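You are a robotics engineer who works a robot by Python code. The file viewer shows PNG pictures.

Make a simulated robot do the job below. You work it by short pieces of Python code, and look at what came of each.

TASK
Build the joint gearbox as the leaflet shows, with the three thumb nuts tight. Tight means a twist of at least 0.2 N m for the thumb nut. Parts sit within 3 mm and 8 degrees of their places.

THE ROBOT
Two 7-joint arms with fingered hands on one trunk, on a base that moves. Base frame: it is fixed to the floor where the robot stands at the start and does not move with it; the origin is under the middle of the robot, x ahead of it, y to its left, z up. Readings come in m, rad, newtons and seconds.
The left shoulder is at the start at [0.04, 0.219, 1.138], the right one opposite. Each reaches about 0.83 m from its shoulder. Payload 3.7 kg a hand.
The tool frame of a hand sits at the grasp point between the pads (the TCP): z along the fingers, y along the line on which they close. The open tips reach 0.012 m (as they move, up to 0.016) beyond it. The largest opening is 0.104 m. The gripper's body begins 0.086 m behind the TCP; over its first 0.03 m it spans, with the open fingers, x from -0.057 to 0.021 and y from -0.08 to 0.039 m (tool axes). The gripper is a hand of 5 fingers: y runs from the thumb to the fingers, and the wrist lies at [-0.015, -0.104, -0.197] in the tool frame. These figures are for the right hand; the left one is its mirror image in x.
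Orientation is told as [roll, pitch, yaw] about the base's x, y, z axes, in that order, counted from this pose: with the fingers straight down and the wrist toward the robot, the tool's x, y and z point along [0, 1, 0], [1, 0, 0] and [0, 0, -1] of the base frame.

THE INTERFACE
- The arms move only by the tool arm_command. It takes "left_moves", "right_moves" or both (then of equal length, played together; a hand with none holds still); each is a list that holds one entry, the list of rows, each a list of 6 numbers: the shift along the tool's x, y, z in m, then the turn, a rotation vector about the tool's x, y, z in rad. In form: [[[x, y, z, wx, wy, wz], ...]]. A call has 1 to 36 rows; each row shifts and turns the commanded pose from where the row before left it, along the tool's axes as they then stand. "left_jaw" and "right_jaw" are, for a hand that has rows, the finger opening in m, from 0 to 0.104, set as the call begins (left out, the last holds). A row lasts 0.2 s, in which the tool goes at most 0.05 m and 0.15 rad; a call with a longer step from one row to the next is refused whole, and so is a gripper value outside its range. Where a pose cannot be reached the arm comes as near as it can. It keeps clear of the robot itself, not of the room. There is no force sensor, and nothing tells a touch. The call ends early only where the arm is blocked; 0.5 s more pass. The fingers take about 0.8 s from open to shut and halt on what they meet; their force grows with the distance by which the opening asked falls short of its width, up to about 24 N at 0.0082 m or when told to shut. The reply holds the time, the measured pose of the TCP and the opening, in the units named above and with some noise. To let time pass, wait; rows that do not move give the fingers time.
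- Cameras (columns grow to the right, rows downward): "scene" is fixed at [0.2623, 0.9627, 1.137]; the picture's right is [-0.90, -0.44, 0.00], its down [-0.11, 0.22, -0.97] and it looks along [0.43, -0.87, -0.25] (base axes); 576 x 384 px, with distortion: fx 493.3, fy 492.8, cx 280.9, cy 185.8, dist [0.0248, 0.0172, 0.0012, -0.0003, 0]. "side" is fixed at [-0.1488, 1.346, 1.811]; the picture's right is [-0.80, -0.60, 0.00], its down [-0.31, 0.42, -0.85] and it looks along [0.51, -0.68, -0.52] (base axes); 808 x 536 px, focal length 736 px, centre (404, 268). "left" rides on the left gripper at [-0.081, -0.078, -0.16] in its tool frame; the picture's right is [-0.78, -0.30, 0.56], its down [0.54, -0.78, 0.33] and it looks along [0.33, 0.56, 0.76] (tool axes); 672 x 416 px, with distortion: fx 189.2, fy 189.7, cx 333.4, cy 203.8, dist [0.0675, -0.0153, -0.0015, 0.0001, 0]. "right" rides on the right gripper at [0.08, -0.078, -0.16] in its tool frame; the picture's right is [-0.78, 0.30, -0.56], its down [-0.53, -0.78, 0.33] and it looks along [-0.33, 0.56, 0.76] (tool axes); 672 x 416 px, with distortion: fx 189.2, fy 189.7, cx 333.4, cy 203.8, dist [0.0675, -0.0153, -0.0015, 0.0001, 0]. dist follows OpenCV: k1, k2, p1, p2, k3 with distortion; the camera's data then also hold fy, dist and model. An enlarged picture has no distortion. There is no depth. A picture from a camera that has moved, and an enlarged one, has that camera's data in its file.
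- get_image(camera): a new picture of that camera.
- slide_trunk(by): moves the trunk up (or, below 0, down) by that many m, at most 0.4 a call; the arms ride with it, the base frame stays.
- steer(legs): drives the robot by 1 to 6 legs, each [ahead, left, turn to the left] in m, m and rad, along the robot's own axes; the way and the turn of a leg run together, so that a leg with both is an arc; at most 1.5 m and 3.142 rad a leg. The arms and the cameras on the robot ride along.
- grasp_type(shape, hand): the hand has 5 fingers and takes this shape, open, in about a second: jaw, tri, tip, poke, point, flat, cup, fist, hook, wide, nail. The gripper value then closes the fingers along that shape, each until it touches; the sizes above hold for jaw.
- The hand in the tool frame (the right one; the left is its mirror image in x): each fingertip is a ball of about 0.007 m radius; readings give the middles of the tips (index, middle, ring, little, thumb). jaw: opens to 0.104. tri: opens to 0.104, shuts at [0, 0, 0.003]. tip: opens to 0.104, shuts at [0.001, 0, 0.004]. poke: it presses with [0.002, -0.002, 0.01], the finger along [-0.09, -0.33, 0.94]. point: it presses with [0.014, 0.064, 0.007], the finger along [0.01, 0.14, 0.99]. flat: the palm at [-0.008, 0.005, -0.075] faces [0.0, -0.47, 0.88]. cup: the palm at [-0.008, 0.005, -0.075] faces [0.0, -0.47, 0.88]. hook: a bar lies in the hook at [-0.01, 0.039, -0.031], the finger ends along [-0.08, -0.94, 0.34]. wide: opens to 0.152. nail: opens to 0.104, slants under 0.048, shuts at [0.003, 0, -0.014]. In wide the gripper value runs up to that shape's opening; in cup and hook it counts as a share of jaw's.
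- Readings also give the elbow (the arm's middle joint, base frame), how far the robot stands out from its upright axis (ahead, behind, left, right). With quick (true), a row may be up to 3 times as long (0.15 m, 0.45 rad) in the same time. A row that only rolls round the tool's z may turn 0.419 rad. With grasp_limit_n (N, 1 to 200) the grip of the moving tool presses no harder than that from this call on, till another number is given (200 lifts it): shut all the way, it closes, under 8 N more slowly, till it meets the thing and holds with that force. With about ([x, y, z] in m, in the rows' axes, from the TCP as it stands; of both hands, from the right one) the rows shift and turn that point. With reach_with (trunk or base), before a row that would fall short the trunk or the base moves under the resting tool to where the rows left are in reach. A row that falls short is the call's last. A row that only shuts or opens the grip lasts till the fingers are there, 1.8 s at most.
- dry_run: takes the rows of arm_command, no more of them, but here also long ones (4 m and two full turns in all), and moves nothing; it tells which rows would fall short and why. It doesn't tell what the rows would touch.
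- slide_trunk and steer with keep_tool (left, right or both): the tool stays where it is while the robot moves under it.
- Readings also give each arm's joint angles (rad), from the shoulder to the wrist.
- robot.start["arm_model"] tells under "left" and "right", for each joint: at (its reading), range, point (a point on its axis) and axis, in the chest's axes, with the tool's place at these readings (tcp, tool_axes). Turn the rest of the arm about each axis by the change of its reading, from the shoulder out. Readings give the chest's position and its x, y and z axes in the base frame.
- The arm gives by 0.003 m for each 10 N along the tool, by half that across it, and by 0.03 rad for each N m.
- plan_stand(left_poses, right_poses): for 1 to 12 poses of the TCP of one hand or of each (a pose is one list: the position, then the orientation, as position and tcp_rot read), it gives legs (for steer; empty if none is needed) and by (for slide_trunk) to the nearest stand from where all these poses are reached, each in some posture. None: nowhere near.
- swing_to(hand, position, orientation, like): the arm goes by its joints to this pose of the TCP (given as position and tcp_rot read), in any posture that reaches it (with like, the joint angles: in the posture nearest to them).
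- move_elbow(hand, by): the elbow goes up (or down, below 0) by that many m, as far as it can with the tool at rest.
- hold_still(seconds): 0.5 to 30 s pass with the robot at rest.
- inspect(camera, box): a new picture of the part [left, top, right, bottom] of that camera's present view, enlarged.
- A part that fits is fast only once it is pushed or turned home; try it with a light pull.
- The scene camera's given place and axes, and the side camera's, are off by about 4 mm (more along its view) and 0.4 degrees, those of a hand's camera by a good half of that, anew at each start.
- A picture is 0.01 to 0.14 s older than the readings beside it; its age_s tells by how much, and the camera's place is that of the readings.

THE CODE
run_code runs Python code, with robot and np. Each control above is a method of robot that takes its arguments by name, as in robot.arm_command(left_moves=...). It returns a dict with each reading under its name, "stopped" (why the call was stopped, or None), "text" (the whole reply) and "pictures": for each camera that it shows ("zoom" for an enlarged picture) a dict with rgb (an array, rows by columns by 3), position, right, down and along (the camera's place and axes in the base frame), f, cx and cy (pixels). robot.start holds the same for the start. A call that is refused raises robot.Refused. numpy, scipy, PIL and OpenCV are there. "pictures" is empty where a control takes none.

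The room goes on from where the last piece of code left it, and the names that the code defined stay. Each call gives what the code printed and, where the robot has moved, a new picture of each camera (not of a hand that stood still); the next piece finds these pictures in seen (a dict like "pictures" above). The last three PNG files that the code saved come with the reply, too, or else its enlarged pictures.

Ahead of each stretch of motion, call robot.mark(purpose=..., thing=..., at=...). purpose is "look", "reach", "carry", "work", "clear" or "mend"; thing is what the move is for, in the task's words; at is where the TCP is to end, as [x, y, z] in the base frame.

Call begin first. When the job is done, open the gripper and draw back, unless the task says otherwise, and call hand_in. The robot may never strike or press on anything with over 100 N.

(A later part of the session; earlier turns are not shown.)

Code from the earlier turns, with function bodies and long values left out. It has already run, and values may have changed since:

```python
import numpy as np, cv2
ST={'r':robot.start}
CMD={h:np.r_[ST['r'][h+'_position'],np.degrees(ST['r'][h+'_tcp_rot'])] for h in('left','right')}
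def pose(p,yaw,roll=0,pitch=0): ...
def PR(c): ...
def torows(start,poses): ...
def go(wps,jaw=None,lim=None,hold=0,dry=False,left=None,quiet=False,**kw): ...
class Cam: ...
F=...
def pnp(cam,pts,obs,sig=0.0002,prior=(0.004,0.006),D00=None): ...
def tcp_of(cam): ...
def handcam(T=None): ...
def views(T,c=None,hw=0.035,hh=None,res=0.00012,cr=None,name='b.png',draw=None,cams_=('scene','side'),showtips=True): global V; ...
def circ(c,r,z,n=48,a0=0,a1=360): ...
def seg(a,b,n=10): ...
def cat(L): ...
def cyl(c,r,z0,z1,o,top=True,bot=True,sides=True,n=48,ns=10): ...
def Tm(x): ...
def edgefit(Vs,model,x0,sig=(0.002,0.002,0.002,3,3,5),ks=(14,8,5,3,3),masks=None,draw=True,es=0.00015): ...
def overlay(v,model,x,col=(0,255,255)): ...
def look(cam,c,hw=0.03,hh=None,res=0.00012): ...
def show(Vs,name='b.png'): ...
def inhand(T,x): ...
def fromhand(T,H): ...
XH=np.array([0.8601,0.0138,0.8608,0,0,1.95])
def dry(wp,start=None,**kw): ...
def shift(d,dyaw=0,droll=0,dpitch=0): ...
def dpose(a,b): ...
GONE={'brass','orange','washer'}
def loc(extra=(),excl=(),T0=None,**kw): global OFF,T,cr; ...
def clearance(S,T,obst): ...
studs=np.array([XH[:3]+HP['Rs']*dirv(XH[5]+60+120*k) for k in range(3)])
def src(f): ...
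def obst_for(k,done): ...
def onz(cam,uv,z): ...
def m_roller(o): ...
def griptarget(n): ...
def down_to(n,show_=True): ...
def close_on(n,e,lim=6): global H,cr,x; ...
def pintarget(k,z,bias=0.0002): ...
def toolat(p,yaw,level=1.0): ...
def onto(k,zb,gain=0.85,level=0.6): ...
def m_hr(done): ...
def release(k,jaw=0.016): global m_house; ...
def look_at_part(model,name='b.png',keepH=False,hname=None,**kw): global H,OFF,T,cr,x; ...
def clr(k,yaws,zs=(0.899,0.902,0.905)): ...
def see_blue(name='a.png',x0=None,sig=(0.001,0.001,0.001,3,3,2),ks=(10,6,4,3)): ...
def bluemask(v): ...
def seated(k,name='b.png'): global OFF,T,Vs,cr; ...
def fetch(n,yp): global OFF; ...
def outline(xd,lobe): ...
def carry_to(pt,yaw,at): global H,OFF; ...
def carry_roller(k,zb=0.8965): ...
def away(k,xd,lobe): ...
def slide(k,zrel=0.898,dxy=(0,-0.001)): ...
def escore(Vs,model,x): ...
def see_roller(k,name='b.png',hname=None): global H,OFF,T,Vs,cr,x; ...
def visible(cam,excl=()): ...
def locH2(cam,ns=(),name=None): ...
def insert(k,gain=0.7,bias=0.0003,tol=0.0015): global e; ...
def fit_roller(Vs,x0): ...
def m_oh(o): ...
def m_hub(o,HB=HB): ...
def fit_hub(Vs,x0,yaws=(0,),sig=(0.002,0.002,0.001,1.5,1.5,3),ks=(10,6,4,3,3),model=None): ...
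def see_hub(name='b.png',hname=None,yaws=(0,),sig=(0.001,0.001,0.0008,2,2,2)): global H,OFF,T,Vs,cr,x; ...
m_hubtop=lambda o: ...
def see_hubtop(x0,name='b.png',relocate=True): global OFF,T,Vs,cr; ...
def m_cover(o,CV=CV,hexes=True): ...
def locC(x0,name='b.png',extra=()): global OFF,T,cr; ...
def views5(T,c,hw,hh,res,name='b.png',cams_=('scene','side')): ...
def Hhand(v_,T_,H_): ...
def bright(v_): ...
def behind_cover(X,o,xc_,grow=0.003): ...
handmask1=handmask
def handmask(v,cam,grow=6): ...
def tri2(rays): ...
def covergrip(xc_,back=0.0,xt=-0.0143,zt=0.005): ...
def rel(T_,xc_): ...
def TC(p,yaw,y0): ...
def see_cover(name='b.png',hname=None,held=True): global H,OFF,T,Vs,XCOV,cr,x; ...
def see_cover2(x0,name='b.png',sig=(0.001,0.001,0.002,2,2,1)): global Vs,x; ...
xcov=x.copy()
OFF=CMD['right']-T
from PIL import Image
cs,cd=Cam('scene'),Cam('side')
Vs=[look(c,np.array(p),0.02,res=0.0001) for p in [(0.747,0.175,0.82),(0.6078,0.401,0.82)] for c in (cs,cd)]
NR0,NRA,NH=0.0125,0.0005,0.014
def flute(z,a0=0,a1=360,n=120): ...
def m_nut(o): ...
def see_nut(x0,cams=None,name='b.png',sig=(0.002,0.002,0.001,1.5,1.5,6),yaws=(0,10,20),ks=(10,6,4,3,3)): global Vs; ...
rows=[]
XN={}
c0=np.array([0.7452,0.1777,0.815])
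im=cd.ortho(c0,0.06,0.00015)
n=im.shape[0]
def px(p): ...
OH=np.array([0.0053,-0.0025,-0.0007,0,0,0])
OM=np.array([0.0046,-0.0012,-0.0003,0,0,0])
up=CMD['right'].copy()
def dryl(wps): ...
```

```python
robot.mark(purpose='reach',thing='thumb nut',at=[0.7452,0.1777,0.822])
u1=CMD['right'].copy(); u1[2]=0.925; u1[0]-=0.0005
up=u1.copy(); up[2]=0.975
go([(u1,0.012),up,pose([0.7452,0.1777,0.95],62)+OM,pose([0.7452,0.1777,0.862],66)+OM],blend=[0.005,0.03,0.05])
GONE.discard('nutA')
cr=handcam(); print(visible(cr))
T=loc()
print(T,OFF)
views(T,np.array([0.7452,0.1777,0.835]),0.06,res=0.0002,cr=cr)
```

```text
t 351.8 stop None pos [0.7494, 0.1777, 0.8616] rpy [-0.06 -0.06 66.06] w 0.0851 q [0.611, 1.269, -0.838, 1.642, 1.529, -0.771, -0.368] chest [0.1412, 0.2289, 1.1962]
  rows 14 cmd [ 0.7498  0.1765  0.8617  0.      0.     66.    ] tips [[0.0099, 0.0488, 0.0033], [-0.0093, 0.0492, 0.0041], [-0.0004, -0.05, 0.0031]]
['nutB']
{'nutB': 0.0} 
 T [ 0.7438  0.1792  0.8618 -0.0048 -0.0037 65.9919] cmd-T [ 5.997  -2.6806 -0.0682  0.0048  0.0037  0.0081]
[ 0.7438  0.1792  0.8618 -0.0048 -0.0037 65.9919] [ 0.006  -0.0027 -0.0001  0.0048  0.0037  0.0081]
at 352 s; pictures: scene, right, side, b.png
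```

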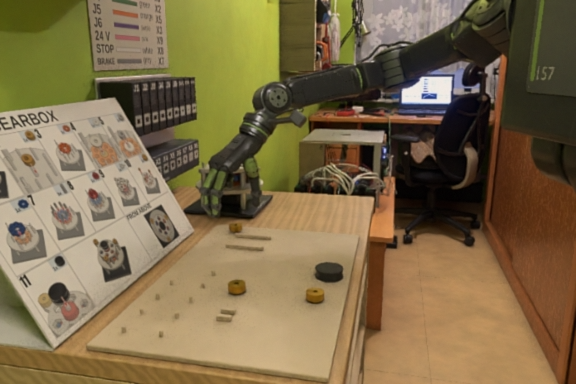

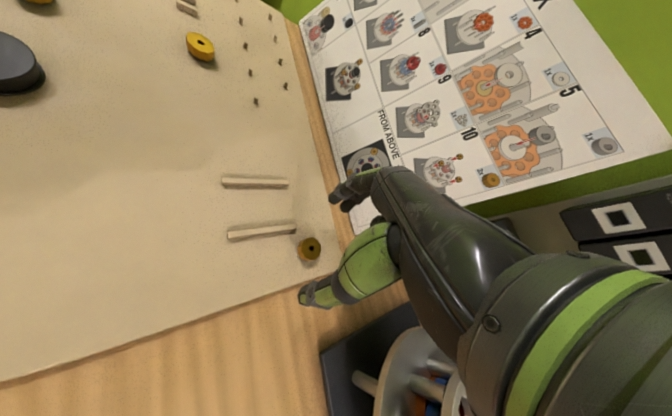

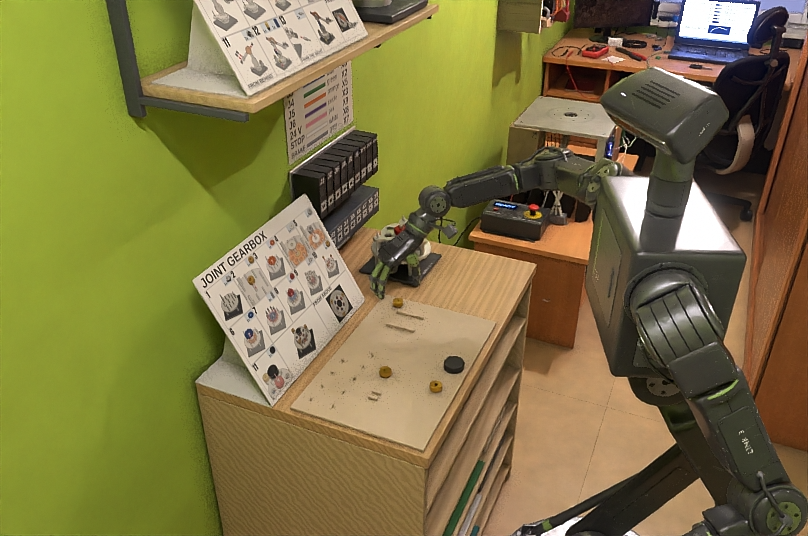

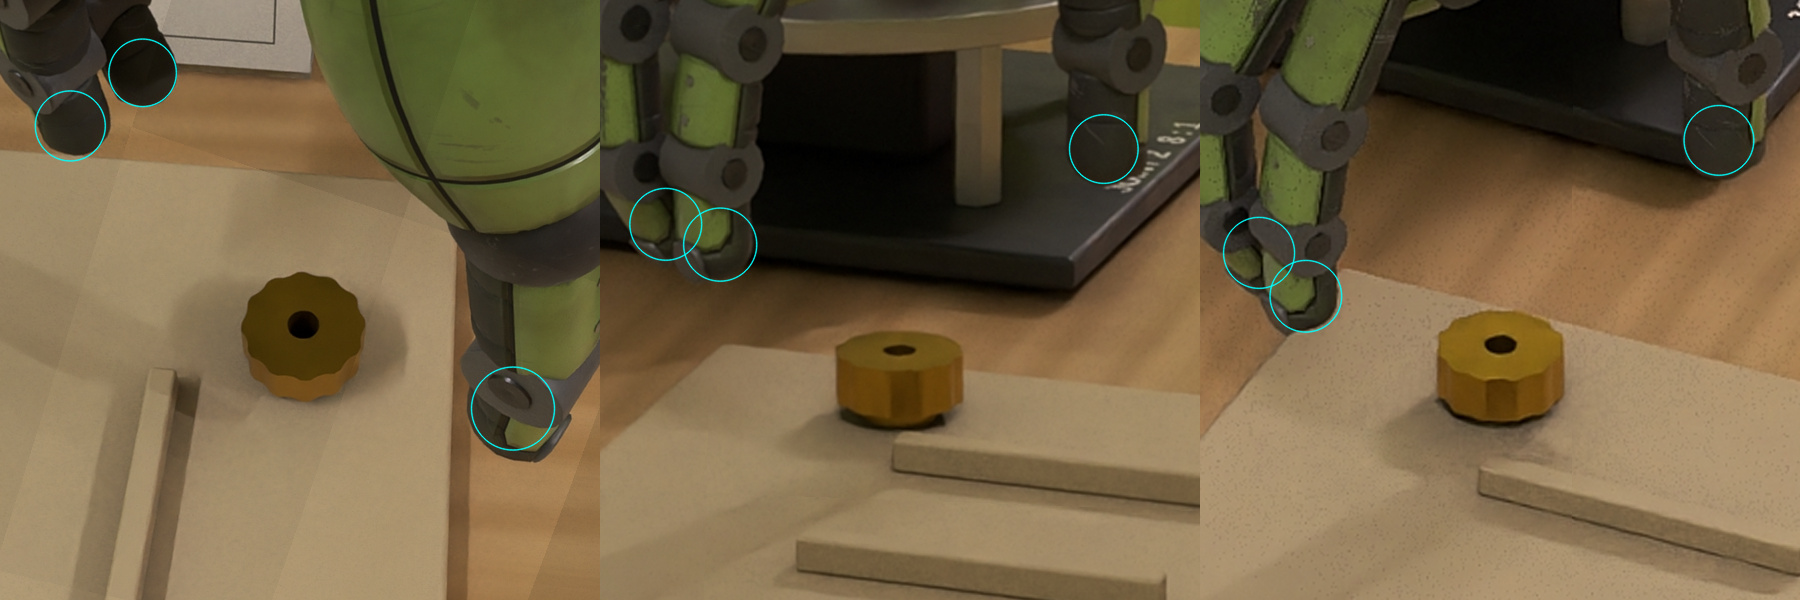

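```python
T=loc(extra=['nutA'])
v=look(cr,XN['nutA'][:3]+[0,0,0.009],0.02,res=0.0001)
xx=edgefit([v],m_nut,XN['nutA'],sig=(0.002,0.002,0.0002,0.3,0.3,3),ks=(14,8,5,3,3),masks=[handmask1(v,cr,6)]); print(xx,XN['nutA'])
show([v])
```

```text
{'nutB': 0.01, 'nutA': 0.02} 
 T [ 0.7435  0.1798  0.861   0.0398 -0.0124 65.9367] cmd-T [ 6.3058 -3.3149  0.7123 -0.0398  0.0124  0.0633]
[ 0.7449  0.1776  0.8103 -0.0367 -0.0749 20.8176] [ 0.7452  0.1777  0.8103 -0.0272 -0.0614 20.8643]
at 352 s; pictures: b.png
```

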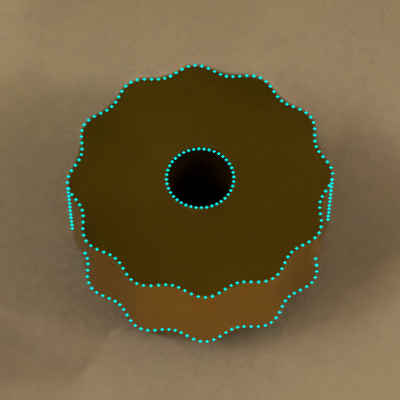

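```python
def tcp_over(p,yaw,z,h=(-0.0006,0.0005)):
    _,R=PR(pose([0,0,0],yaw)); q=np.array([p[0],p[1],z])-R@np.array([h[0],h[1],0]); return pose(q,yaw)
tg=tcp_over(xx,66,0.8222); O=OFF[:3].copy(); O[2]=0.0002; O[1]=-0.0028; O[0]=0.0060
tc=tg+np.r_[O,0,0,0]; mid=tc.copy(); mid[2]=0.842
go([mid,(tc,0.012)],jaw=0.038,v=0.02,blend=0.01)
T=loc(extra=['nutA']); print('target',tg)
views(T,np.array([0.7452,0.1777,0.822]),0.035,res=0.00012,cr=cr)
```

```text
t 353.1 stop None pos [0.75, 0.1765, 0.8211] rpy [-0.06  0.06 66.06] w 0.0356 q [0.555, 1.216, -0.855, 1.571, 1.522, -0.702, -0.428] chest [0.1413, 0.2289, 1.1962]
  rows 4 cmd [ 0.7502  0.1746  0.8224  0.      0.     66.    ] tips [[0.0083, 0.0226, 0.0033], [-0.0093, 0.0225, 0.0032], [0.0006, -0.0225, 0.0024]]
{'nutA': 0.0} 
 T [ 0.7438  0.1779  0.8216  0.0047  0.003  66.0007] cmd-T [ 6.4304 -3.3033  0.8062 -0.0047 -0.003  -0.0007]
target [ 0.7442  0.1774  0.8222  0.      0.     66.    ]
at 353 s; pictures: scene, right, side, b.png
```

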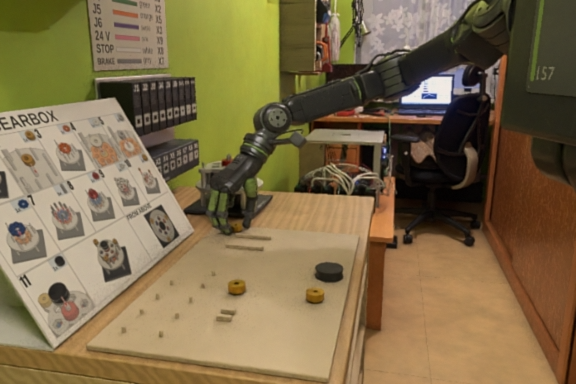

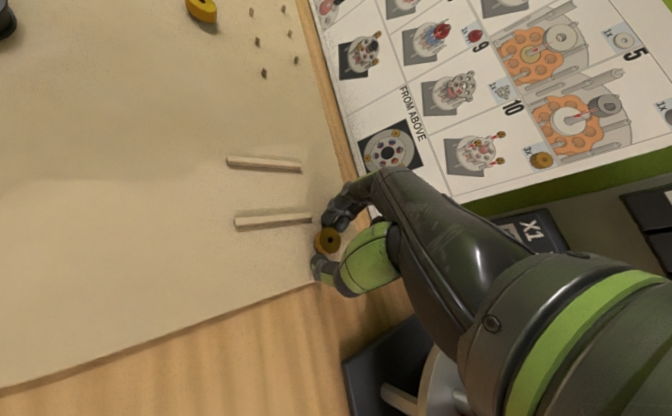

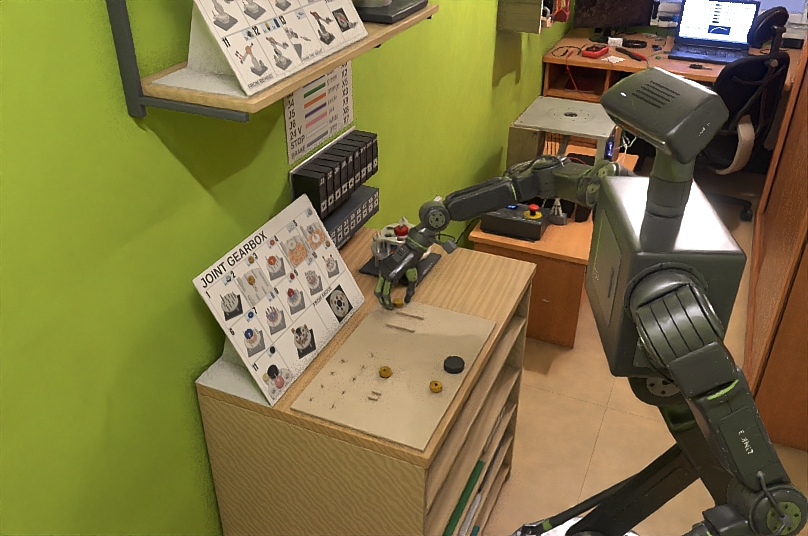

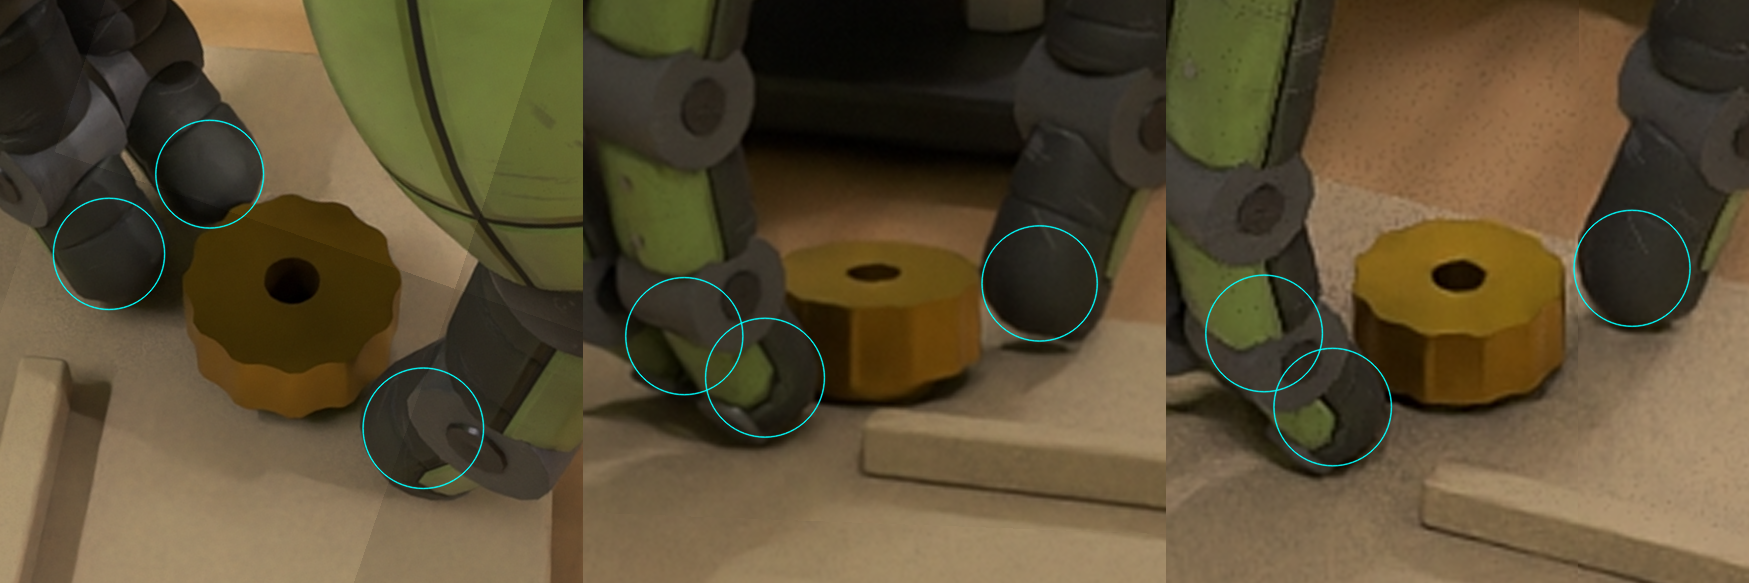

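```python
go([],hold=1,jaw=0.0,lim=9)
def nut_inhand(T,H0=None,name='b.png',cam=None,sig=(0.002,0.002,0.001,3,3,6),yaws=(0,10,20),fixed=False):
    global Vs
    cam=cam or handcam(T)
    x0=fromhand(T,H0); c=x0[:3]+[0,0,0.009]
    v=look(cam,c,0.022,res=0.0001); Vs=[v]+([look(Cam(n),c,0.022,res=0.0001) for n in('scene','side')] if fixed else [])
    best=[]
    for dy in yaws:
        xx=edgefit(Vs,m_nut,x0+[0,0,0,0,0,dy],sig=sig,ks=(12,8,5,3,3),masks=[handmask1(v,cam,3)]+[None]*(len(Vs)-1),draw=False); best.append((escore([v],m_nut,xx),xx))
    sc,xx=max(best,key=lambda t:t[0])
    for w in Vs: overlay(w,m_nut,xx)
    if name: show(Vs,name)
    H=inhand(T,xx); print('nut',xx,round(sc,2),'in hand',H[0]*1000); return xx,H
H0=inhand(T,XN['nutA'])
T=CMD['right']-np.r_[OFF[:3],0,0,0]; cr=handcam(T)
xn,HN=nut_inhand(T,H0,cam=cr,fixed=True)
```

```text
t 354.6 stop None pos [0.7501, 0.1765, 0.8214] rpy [-0.06 -0.06 65.95] w 0.0178 q [0.555, 1.218, -0.855, 1.573, 1.522, -0.702, -0.426] chest [0.1413, 0.2289, 1.1962]
  rows 1 cmd [ 0.7502  0.1746  0.8224  0.      0.     66.    ] tips [[0.0088, 0.0147, 0.0041], [-0.0077, 0.0169, 0.0038], [0.0, -0.0168, 0.0034]]
nut [ 0.7448  0.178   0.8105  0.3079  0.9545 21.3624] 0.25 in hand [-0.9057  0.4427 11.0872]
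at 355 s; pictures: scene, right, side, b.png
```

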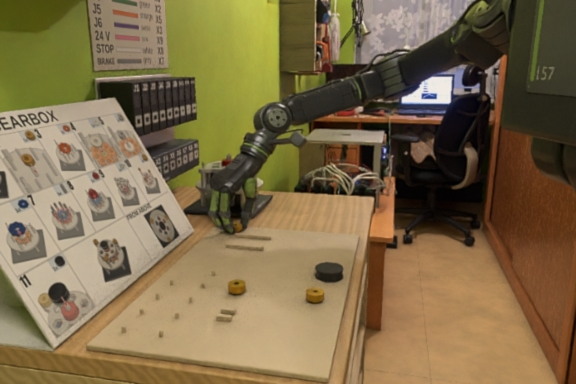

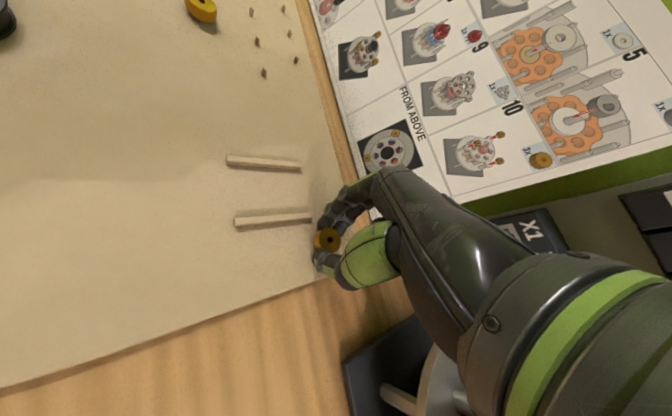

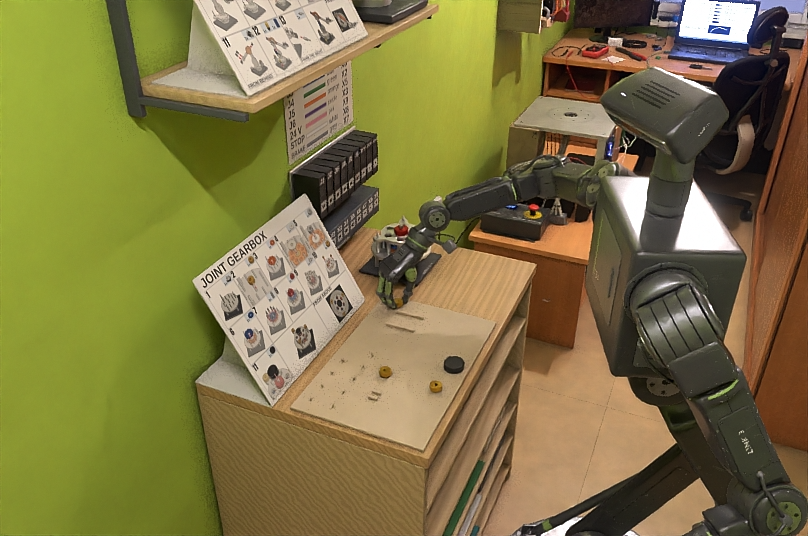

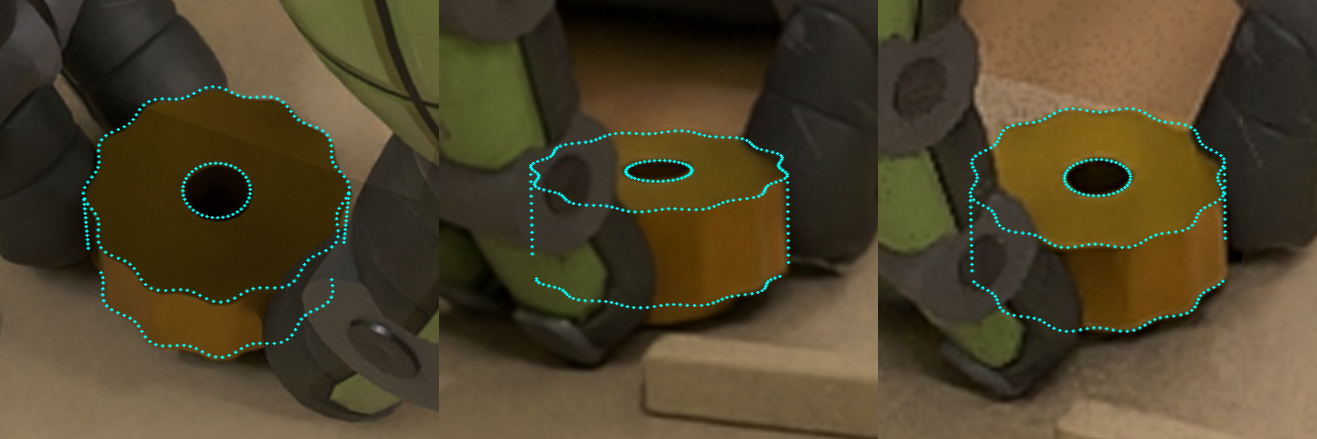

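```python
robot.mark(purpose='carry',thing='thumb nut',at=[studs[0][0],studs[0][1],0.92])
def nut_tool(s,z,yaw,H):
    "tool pose (level) that puts the nut's collar centre at (s,z)"
    _,R=PR(pose([0,0,0],yaw)); return pose(np.array([s[0],s[1],z])-R@H[0],yaw)
OH=np.array([0.0058,-0.0028,-0.0003,0,0,0])
a=CMD['right'].copy(); a[2]=0.955
h=nut_tool(studs[0],0.9155+0.006,70,HN)+OH; b=h.copy(); b[2]=0.975
print(dry([a,b,(h,0.015)],blend=[0.06,0.025]))
go([a,b,(h,0.015)],blend=[0.06,0.025])
OFF=OH.copy()
v=locC(xcov,'a.png')
xn,HN=nut_inhand(T,HN,cam=cr,fixed=True,yaws=(0,))
print('nut - stud',(xn[:2]-np.array(studs[0][:2]))*1000)
```

```text
(11, 'every row is in reach')
t 357.8 stop None pos [0.8936, 0.0726, 0.9311] rpy [-0.06  0.   69.9 ] w 0.0183 q [1.038, 1.014, -0.661, 0.702, 1.634, -1.332, -1.129] chest [0.1419, 0.2275, 1.197]
  rows 11 cmd [ 0.8957  0.0688  0.9323  0.      0.     70.    ] tips [[0.0088, 0.0147, 0.0041], [-0.0089, 0.015, 0.0038], [0.001, -0.0163, 0.003]]
T [ 0.888   0.0738  0.931   0.0985 -0.0374 69.916 ] cmd-T [ 7.7582 -4.9898  1.2481 -0.0985  0.0374  0.084 ] []
nut [ 0.8886  0.0733  0.9206 -0.3305  0.3011 22.4198] 0.28 in hand [-0.8157 -0.2658 10.4109]
nut - stud [-2.3003  1.5663]
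at 358 s; pictures: scene, right, side, a.png, b.png
```

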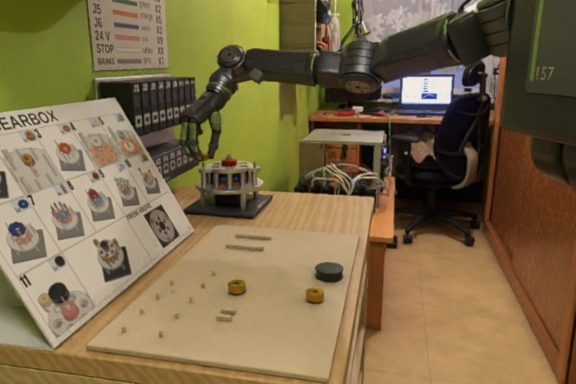

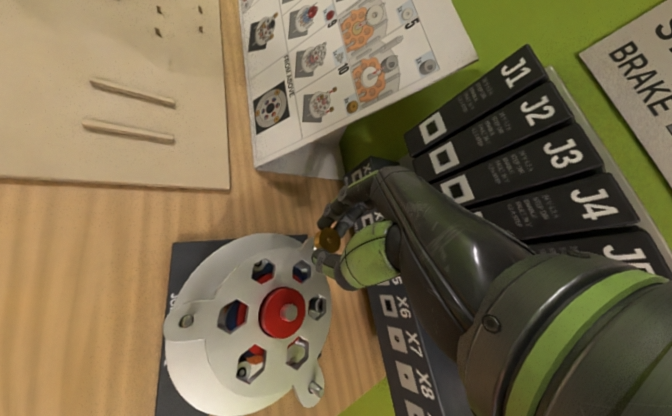

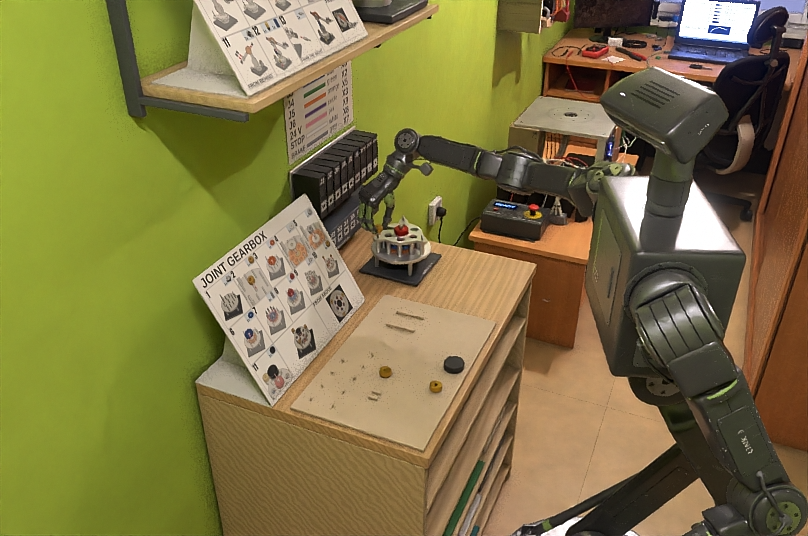

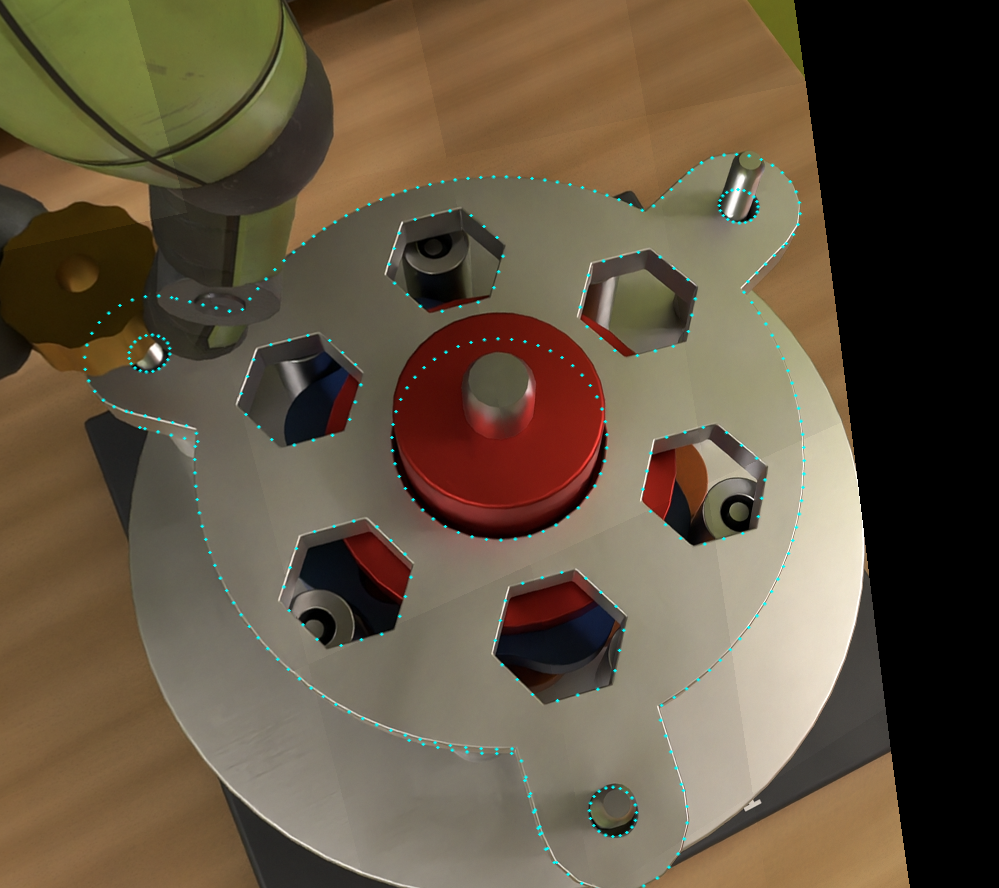

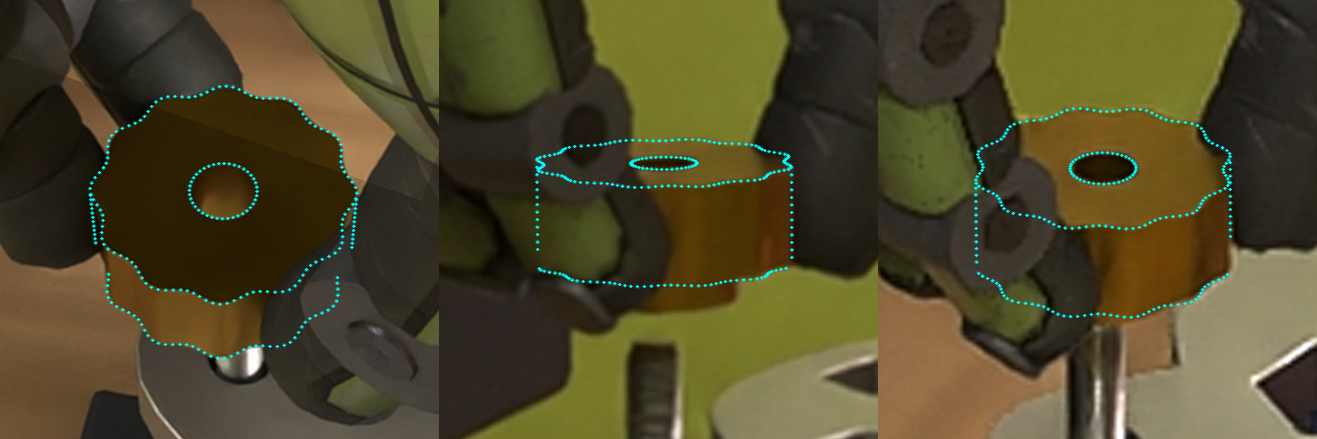

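```python
def m_stud(o): return cat(cyl((0,0),0.003,-0.0135,-0.0025,o,top=False,bot=False,ns=14)+[circ((0,0),0.002,0,24)])
rows=[]
cs,cd=Cam('scene'),Cam('side')
for i,s in enumerate(studs):
    x0=np.array([s[0],s[1],0.9155,0,0,0]); Vs=[look(c,x0[:3]-[0,0,0.005],0.014,res=0.00007) for c in (cr,cs,cd)]
    for w in Vs: overlay(w,m_stud,x0)
    rows.append(np.hstack([w['rgb'] for w in Vs]))
Image.fromarray(np.vstack(rows)).save('b.png')
```

```text
at 358 s; pictures: b.png
```

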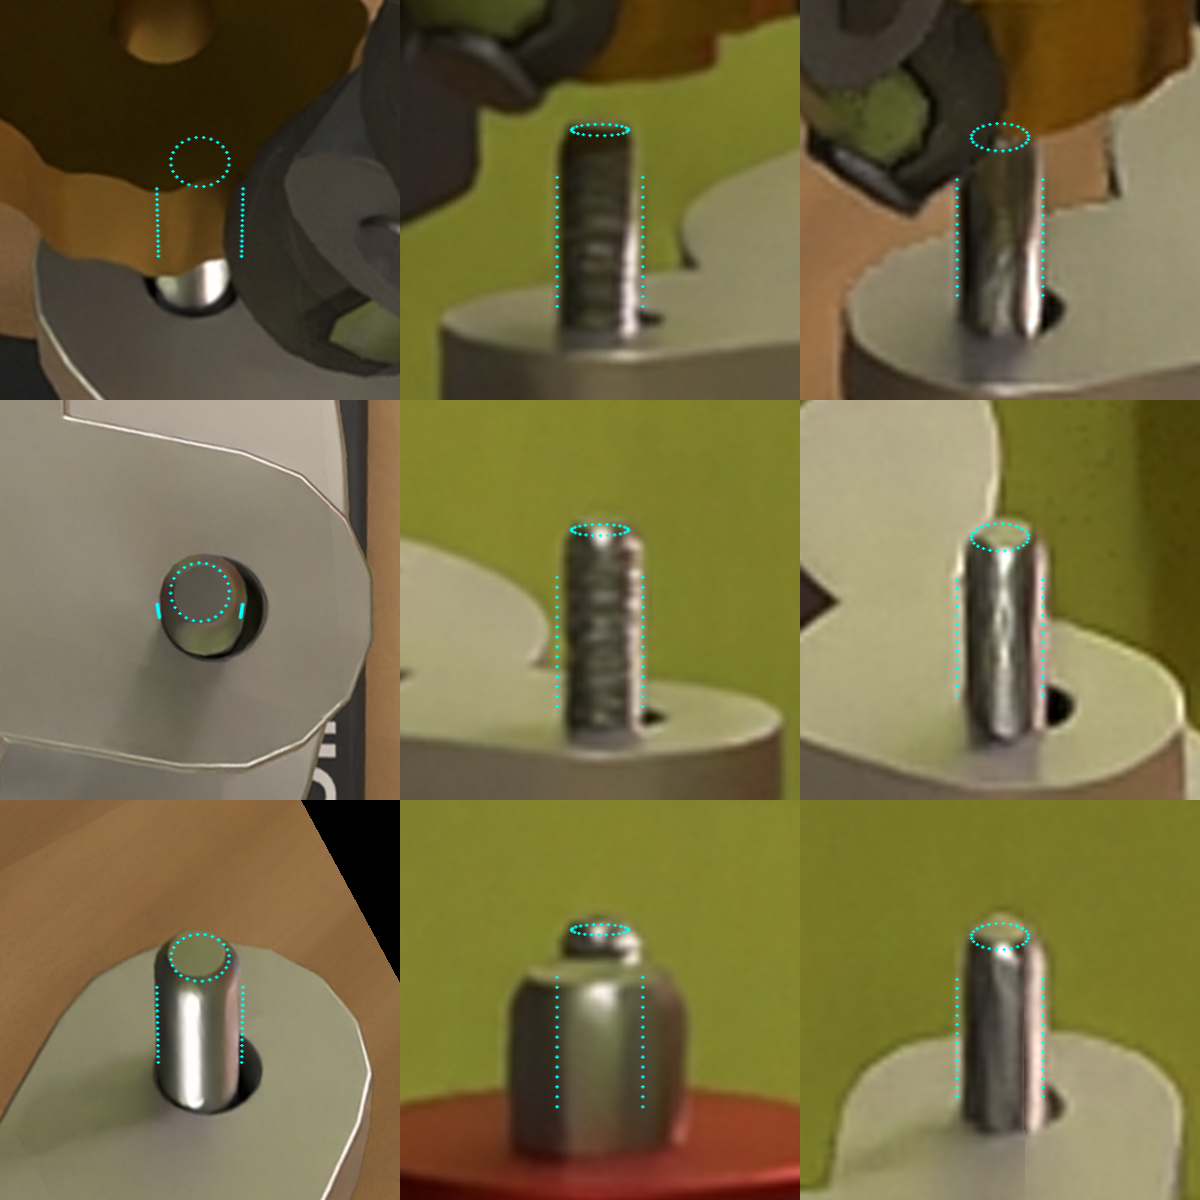

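```python
S=[np.array([0.8909,0.0722]),np.array([0.7945,0.0114]),np.array([0.8948,-0.0418])]
def meas(i,fixed=True,yaws=(0,)):
    global xn,HN
    v=locC(xcov,'a.png')
    xn,HN=nut_inhand(T,HN,cam=cr,fixed=fixed,yaws=yaws,name=None)
    x0=np.r_[S[i],0.916,0,0,0]
    for w in Vs: overlay(w,m_stud,x0,(255,0,255))
    show(Vs,'b.png'); import os; os.remove('a.png')
    e=(xn[:2]-S[i]); print('nut - stud',e*1000,'collar over cover',round((xn[2]-0.902)*1000,2)); return e
go([shift([0.0021,-0.0013,-0.0033])],v=0.004)
e=meas(0)
```

```text
t 358.9 stop None pos [0.8977, 0.0685, 0.9278] rpy [-0.06  0.   69.9 ] w 0.0184 q [1.059, 0.997, -0.665, 0.653, 1.627, -1.339, -1.159] chest [0.1419, 0.2275, 1.197]
  rows 3 cmd [ 0.8978  0.0675  0.929   0.      0.     70.    ] tips [[0.0086, 0.0145, 0.0043], [-0.0089, 0.015, 0.0038], [0.0004, -0.0174, 0.0011]]
T [ 0.8901  0.0725  0.9278 -0.0055 -0.0006 70.0006] cmd-T [ 7.7545 -4.9981  1.2359  0.0055  0.0006 -0.0006] []
nut [ 0.8908  0.0716  0.9181 -0.0926  2.6935 23.1733] 0.18 in hand [-0.9342 -0.6028  9.6451]
nut - stud [-0.1365 -0.5999] collar over cover 16.11
at 359 s; pictures: scene, right, side, b.png
```

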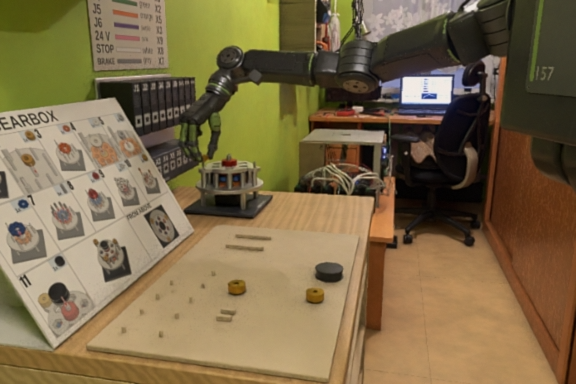

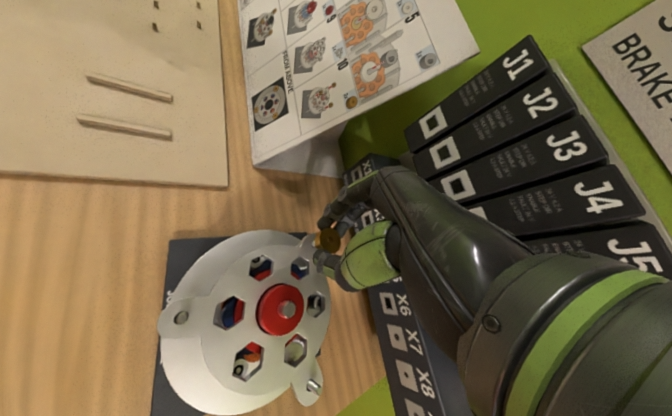

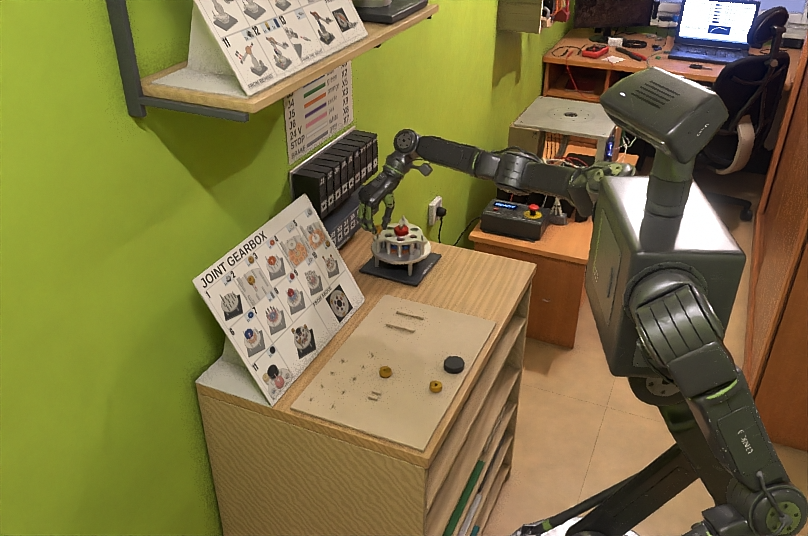

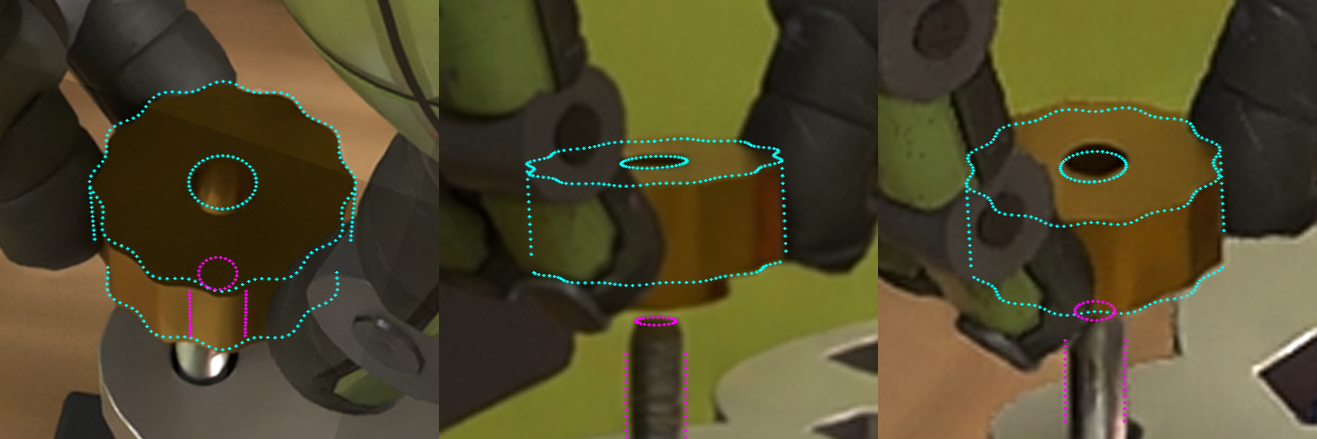

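```python
def Tread():
    r=ST['r']; return np.r_[r['right_position'],np.degrees(r['right_tcp_rot'])]
RO=np.array([0.0056,-0.0012,0.0001,0,0,0])
print('from readings',Tread()-RO)
def locC2(x0,name='a.png',T0=None):
    global cr,T,OFF,RO
    if T0 is None:
        T0=Tread()-RO; T0[3:5]=0.5*(T0[3:5]+CMD['right'][3:5]); T0[5]=(T0[5]-CMD['right'][5]+180)%360-180+CMD['right'][5]
    cr=handcam(T0)
    L=np.vstack([circ((0,0),0.06,0.008,6)[0]]); p0,Q0=Tm(x0)
    for it,ks in enumerate([(16,10,6,4),(6,4,3)]):
        v=look(cr,p0+[0,0,0.004],0.09,0.08,res=0.00018)
        xx=edgefit([v],m_cover,x0,sig=(0.003,0.003,0.002,0.4,0.4,0.6),ks=ks,masks=[handmask1(v,cr,6)],es=0.0002); p1,Q1=Tm(xx)
        pnp(cr,list(L@Q0.T+p0),list(L@Q1.T+p1),D00=cr.D00,prior=(0.003,0.005))
    T=tcp_of(cr); OFF=CMD['right']-T; print('T',T,'cmd-T',(OFF*[1e3,1e3,1e3,1,1,1]).round(2),'read-T',((Tread()-T)[:3]*1e3).round(2),'score',round(escore([v],m_cover,xx),2))
    if name: show([v],name)
    return v
v=locC2(xcov)
def meas(i,fixed=True,yaws=(0,),keep=False):
    global xn,HN
    v=locC2(xcov,'a.png' if keep else None)
    xn,HN=nut_inhand(T,HN,cam=cr,fixed=fixed,yaws=yaws,name=None)
    x0=np.r_[S[i],0.916,0,0,0]
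    for w in Vs: overlay(w,m_stud,x0,(255,0,255))
    show(Vs,'b.png')
    e=(xn[:2]-S[i]); print('nut - stud',e*1000,'collar over cover',round((xn[2]-0.902)*1000,2)); return e
e=meas(0)
```

```text
from readings [ 0.8921  0.0697  0.9277 -0.0573  0.     69.9009]
T [ 0.8913  0.0711  0.9281  0.0694 -0.0294 69.863 ] cmd-T [ 6.53 -3.64  0.85 -0.07  0.03  0.14] read-T [ 6.38 -2.63 -0.34] score 0.32
T [ 0.8913  0.0711  0.9281  0.0763 -0.0208 69.8685] cmd-T [ 6.53 -3.66  0.86 -0.08  0.02  0.13] read-T [ 6.39 -2.65 -0.33] score 0.32
nut [ 0.8923  0.0703  0.9179 -0.4223  0.5888 24.5899] 0.29 in hand [-1.2363 -0.487  10.23  ]
nut - stud [ 1.3948 -1.926 ] collar over cover 15.9
at 359 s; pictures: a.png, b.png
```

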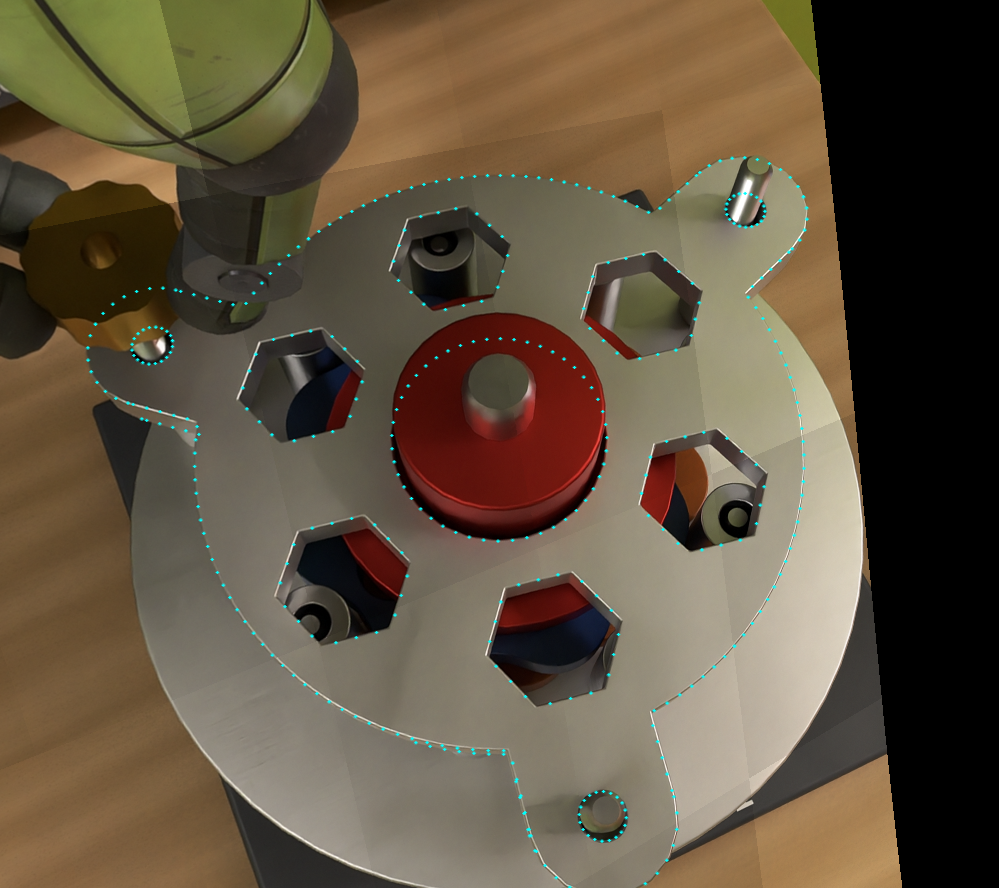

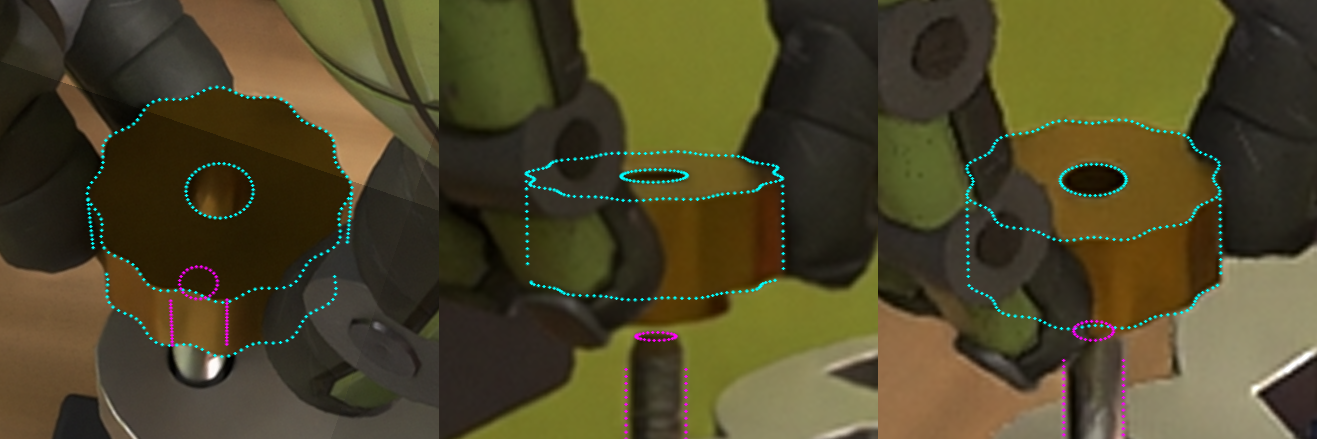

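```python
S[0]=np.array([0.8909,0.0720]); RO=np.array([0.0064,-0.0026,-0.0002,0,0,0])
go([shift([-0.0006,0.0007,-0.0011])],v=0.003)
e=meas(0)
```

```text
t 359.8 stop None pos [0.8969, 0.0698, 0.9273] rpy [-0.06  0.   69.9 ] w 0.0183 q [1.056, 0.997, -0.663, 0.654, 1.627, -1.337, -1.159] chest [0.1419, 0.2276, 1.197]
  rows 2 cmd [ 0.8972  0.0682  0.9279  0.      0.     70.    ] tips [[0.0089, 0.0133, 0.0044], [-0.0089, 0.015, 0.0038], [0.0004, -0.0175, 0.0023]]
T [ 0.8912  0.0717  0.9275  0.0321  0.0033 69.9024] cmd-T [ 6.01 -3.54  0.4  -0.03 -0.    0.1 ] read-T [ 5.66 -1.93 -0.19] score 0.32
nut [ 0.8923  0.0705  0.9174 -0.022   0.4914 23.7045] 0.31 in hand [-1.4404 -0.7439 10.1031]
nut - stud [ 1.4313 -1.4597] collar over cover 15.39
at 360 s; pictures: scene, side, b.png
```

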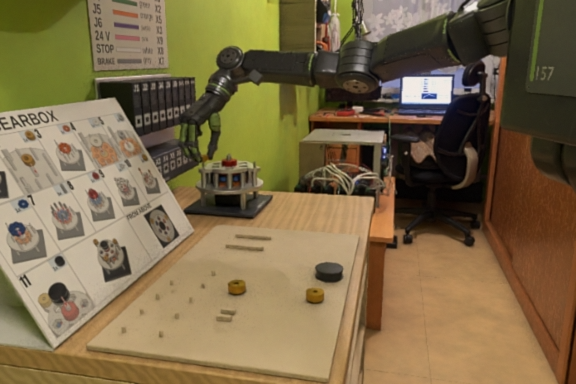

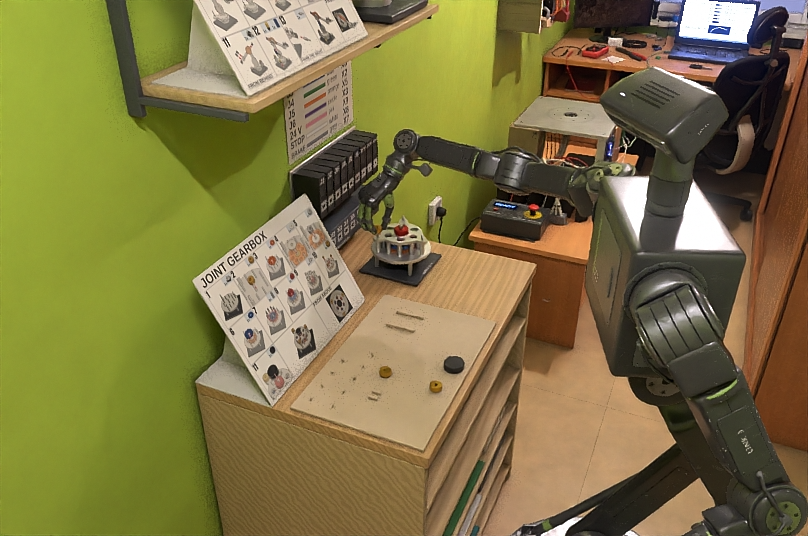

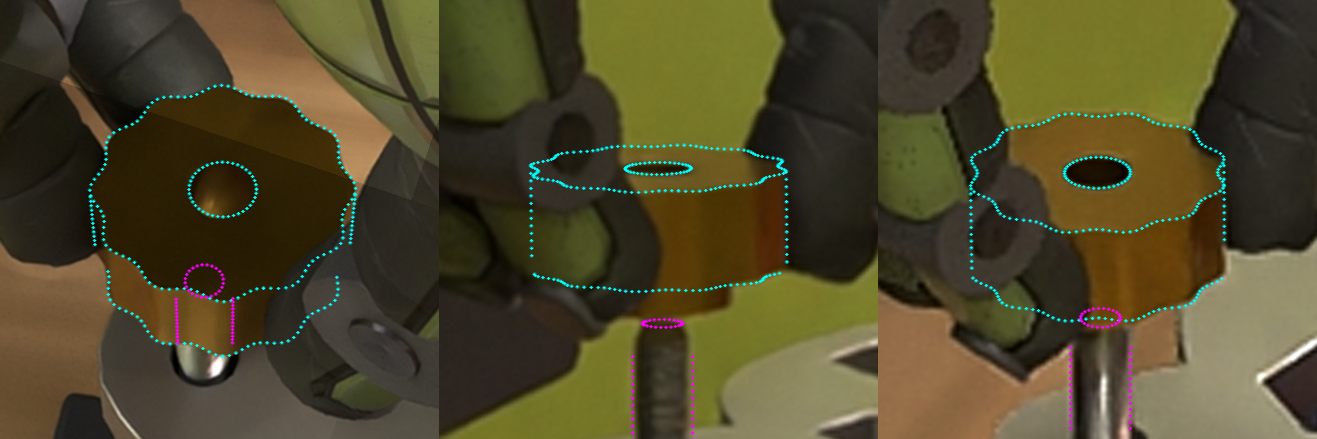

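```python
RO=np.array([0.006,-0.0023,-0.0002,0,0,0])
go([shift([-0.0010,0.0010,-0.0006])],v=0.003)
e=meas(0)
```

```text
t 360.6 stop None pos [0.8956, 0.0699, 0.926] rpy [-0.11  0.   69.9 ] w 0.0183 q [1.047, 1.002, -0.661, 0.67, 1.628, -1.333, -1.15] chest [0.1419, 0.2276, 1.197]
  rows 2 cmd [ 0.8962  0.0692  0.9273  0.      0.     70.    ] tips [[0.0089, 0.0133, 0.0044], [-0.0089, 0.015, 0.0038], [0.0004, -0.0175, 0.0023]]
T [ 0.8901  0.0721  0.9271 -0.0005 -0.0017 69.8657] cmd-T [ 6.12 -2.93  0.16  0.    0.    0.13] read-T [ 5.48 -2.22 -1.13] score 0.32
nut [ 0.8913  0.0711  0.9168  0.1651  0.0615 23.8878] 0.3 in hand [-1.4833 -0.5889 10.2949]
nut - stud [ 0.4131 -0.9471] collar over cover 14.84
at 361 s; pictures: scene, side, b.png
```

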